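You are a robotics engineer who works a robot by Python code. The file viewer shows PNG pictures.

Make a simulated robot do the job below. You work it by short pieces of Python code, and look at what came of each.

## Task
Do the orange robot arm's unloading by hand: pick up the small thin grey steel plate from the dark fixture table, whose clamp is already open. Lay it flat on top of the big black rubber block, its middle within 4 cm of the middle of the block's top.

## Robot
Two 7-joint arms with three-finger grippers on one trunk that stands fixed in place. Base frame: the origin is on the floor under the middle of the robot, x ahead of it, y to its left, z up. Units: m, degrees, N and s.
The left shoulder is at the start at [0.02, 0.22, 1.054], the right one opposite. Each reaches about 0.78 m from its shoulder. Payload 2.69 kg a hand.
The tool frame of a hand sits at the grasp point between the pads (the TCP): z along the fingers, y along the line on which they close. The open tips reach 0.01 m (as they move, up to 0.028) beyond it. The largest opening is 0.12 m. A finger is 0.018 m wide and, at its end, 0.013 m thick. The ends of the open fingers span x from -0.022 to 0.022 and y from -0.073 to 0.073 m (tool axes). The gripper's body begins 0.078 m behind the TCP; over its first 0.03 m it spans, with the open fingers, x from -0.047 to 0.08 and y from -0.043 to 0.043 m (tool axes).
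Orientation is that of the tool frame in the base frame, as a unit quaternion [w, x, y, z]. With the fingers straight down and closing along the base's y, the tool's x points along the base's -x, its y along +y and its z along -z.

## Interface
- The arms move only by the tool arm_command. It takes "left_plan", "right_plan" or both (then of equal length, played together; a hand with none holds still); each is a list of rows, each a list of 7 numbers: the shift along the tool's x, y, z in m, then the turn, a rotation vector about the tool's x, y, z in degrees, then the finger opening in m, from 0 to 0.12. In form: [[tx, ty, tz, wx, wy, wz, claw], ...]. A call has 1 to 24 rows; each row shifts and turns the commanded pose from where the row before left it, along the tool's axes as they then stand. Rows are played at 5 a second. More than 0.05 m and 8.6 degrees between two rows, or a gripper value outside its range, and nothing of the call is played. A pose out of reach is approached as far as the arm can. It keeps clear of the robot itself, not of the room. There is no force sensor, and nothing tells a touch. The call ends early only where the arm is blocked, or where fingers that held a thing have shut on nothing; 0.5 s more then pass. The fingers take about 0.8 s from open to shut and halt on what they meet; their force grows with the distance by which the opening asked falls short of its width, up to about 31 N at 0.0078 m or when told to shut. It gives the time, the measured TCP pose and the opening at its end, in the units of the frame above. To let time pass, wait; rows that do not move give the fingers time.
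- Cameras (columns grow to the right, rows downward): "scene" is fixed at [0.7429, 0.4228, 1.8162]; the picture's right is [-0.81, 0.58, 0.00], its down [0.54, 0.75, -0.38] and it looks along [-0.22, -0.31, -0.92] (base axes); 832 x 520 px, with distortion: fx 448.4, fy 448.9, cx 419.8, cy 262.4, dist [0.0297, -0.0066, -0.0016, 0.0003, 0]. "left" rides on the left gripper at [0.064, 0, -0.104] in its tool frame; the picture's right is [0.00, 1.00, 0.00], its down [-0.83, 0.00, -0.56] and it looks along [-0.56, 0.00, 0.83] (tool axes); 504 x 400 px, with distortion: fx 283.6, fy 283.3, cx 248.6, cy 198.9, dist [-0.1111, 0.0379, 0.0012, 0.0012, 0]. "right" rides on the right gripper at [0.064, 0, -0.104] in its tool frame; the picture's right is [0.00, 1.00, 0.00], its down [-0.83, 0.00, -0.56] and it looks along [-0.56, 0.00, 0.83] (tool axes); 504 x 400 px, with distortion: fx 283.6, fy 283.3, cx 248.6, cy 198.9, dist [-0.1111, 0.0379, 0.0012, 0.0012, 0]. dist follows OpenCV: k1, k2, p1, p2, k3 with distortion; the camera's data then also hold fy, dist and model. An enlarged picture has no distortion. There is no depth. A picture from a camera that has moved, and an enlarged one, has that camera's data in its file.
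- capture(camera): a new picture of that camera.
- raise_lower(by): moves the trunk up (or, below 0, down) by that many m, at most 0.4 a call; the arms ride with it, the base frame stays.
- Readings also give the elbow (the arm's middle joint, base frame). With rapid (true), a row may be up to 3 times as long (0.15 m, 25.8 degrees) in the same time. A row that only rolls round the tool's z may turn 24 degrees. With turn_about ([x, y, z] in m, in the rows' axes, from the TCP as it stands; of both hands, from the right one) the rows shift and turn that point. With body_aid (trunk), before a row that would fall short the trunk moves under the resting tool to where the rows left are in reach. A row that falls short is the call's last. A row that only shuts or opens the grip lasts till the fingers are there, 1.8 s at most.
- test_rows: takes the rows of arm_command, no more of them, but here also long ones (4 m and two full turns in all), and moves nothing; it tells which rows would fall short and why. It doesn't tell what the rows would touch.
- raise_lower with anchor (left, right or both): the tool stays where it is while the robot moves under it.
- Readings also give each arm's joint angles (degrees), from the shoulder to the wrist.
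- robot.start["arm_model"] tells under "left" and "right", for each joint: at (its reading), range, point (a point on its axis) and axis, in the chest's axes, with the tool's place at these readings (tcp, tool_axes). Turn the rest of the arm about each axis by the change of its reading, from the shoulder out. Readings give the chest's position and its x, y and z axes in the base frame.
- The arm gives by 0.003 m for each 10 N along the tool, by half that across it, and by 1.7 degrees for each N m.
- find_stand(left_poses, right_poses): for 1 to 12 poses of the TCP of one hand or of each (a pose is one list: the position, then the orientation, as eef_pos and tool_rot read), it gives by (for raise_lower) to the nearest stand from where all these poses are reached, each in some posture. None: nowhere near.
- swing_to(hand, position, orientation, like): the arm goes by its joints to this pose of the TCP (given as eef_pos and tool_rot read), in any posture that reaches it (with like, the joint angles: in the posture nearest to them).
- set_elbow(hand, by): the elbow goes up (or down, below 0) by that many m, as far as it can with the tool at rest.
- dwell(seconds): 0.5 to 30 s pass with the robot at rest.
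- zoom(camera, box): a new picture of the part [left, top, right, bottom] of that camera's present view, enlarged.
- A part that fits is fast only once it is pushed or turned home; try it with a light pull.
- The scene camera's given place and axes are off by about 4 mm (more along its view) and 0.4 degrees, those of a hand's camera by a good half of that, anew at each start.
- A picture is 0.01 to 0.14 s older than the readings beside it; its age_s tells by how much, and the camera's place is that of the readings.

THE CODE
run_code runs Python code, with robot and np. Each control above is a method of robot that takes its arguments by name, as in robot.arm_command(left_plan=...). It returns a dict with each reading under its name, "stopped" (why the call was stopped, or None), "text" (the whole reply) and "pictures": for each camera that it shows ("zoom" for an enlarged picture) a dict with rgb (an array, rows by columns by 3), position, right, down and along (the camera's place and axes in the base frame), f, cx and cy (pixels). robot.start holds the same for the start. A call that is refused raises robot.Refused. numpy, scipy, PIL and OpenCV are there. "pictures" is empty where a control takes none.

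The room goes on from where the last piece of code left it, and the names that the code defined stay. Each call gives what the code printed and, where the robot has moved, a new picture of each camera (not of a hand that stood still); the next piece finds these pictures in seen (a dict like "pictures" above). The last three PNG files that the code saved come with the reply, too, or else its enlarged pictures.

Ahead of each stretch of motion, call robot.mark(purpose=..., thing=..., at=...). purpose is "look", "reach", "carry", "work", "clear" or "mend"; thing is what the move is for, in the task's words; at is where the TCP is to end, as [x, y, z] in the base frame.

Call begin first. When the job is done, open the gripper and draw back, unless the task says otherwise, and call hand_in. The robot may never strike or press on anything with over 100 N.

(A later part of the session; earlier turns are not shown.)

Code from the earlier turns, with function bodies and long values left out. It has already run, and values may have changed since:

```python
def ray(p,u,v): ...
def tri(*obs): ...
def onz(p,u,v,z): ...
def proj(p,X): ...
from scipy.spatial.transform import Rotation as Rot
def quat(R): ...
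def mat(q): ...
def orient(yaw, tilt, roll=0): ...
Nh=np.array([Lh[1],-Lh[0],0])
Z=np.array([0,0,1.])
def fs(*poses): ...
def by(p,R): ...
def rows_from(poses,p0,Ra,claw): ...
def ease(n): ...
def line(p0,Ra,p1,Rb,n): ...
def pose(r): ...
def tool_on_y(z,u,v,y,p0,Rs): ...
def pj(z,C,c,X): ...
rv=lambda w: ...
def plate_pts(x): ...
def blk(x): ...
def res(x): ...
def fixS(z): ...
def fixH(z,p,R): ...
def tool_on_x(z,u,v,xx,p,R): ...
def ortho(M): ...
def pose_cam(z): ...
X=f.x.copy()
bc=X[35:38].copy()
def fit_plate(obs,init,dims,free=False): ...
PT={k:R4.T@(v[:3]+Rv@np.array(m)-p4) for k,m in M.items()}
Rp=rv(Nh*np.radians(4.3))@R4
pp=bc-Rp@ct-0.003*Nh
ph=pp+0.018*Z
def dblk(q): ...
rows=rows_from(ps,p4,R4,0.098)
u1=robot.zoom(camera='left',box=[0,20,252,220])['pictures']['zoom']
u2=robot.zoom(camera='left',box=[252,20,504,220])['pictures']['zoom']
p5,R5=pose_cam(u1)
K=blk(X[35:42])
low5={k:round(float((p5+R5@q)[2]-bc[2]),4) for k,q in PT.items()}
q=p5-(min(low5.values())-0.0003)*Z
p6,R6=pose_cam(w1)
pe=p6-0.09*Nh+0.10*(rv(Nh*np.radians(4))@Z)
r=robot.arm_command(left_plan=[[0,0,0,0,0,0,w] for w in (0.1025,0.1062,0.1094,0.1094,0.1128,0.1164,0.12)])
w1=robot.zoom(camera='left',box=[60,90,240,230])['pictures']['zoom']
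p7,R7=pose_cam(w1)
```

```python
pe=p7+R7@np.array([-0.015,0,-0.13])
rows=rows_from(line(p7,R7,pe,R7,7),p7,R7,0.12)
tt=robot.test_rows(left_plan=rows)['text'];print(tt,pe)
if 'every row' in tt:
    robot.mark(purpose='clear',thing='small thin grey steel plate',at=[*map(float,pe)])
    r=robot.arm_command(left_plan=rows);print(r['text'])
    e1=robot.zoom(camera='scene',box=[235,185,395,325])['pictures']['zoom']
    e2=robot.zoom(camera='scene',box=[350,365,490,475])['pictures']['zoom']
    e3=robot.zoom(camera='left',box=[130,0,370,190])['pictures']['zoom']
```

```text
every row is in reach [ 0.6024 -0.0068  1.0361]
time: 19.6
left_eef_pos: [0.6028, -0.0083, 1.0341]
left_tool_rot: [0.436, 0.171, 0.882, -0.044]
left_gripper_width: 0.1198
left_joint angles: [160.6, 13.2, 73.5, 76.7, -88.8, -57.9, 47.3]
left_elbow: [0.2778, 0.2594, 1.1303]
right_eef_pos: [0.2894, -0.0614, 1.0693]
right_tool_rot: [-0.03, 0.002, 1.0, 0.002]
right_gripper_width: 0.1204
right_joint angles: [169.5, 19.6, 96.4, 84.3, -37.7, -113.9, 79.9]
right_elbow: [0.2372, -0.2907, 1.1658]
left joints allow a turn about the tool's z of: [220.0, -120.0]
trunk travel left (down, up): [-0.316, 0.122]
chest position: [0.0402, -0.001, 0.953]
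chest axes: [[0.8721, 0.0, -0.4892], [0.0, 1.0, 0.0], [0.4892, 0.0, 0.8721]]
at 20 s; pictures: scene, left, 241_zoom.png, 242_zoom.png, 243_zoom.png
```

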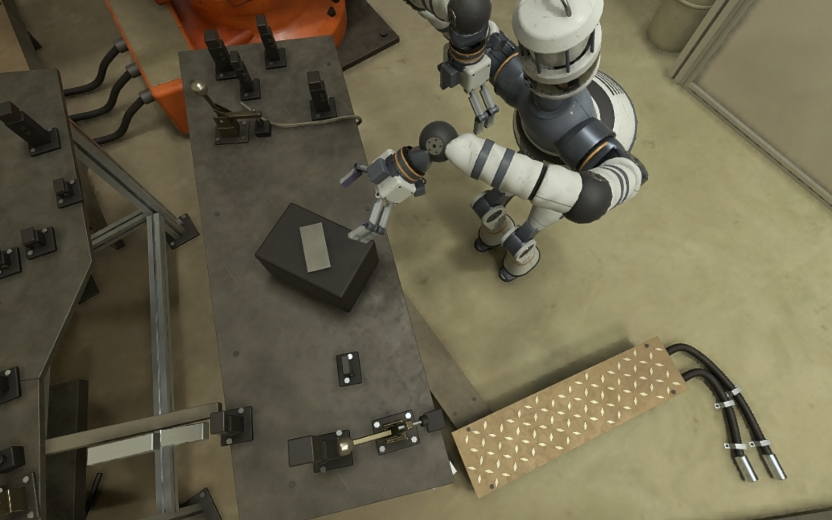

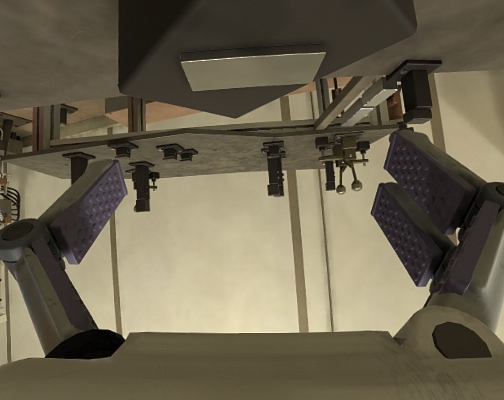

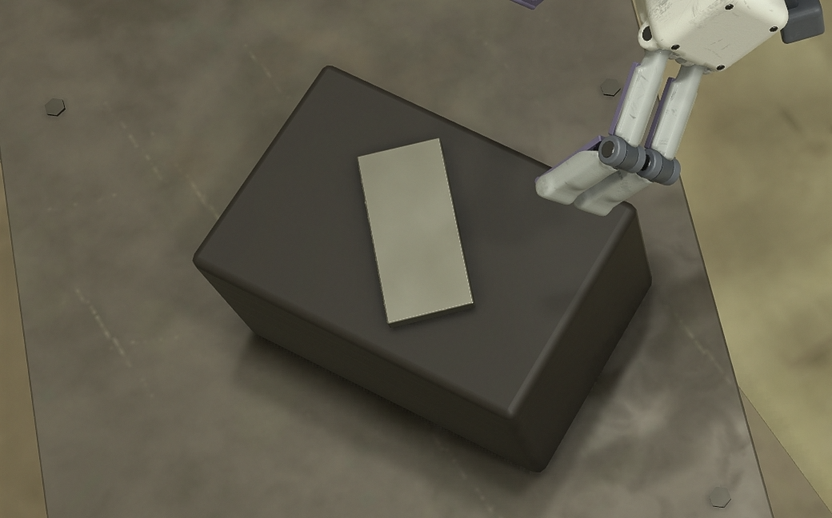

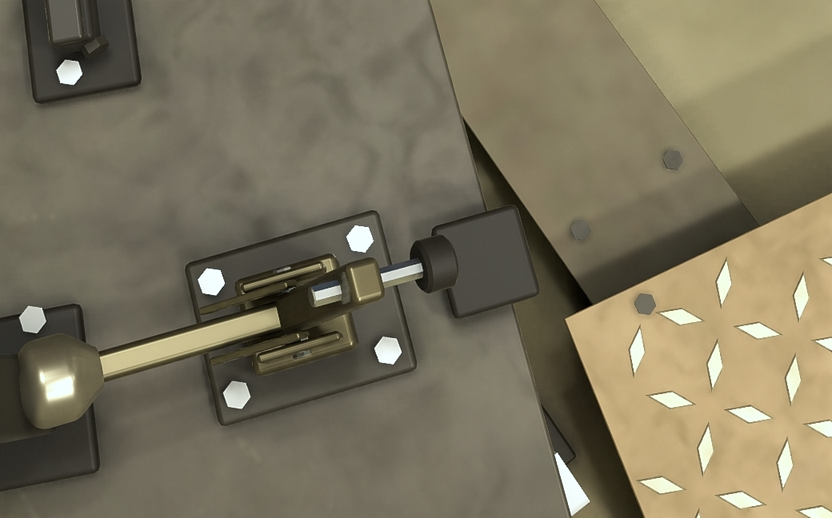

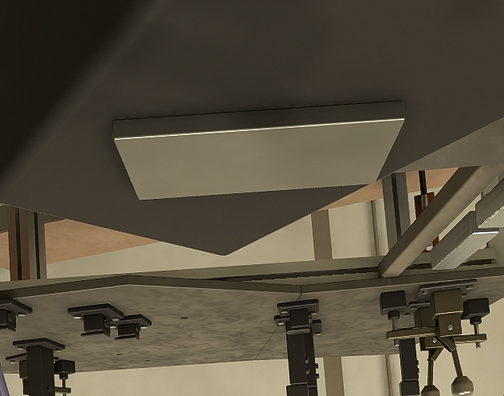

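```python
p8,R8=pose_cam(e3);g1,g3=fixS(e1),fixH(e3,p8,R8)
Q=np.array([tri((g1,*a),(g3,*b))[0] for a,b in [((358,157),(138,200)),((439,139),(114,139)),((473,303),(405,118)),((389,323),(376,182))]])
print(Q,Q.mean(0),'offset',np.linalg.norm((Q.mean(0)-bc)[:2]))
```

```text
[[ 0.7047 -0.0962  0.9282]
 [ 0.6594 -0.0788  0.9277]
 [ 0.6974  0.0237  0.9276]
 [ 0.7428  0.007   0.9281]] [ 0.7011 -0.0361  0.9279] offset 0.0010609665377399095
at 20 s; pictures: none, as the robot has not moved
```

Request:
hand_in()

```text
Handed in.
```

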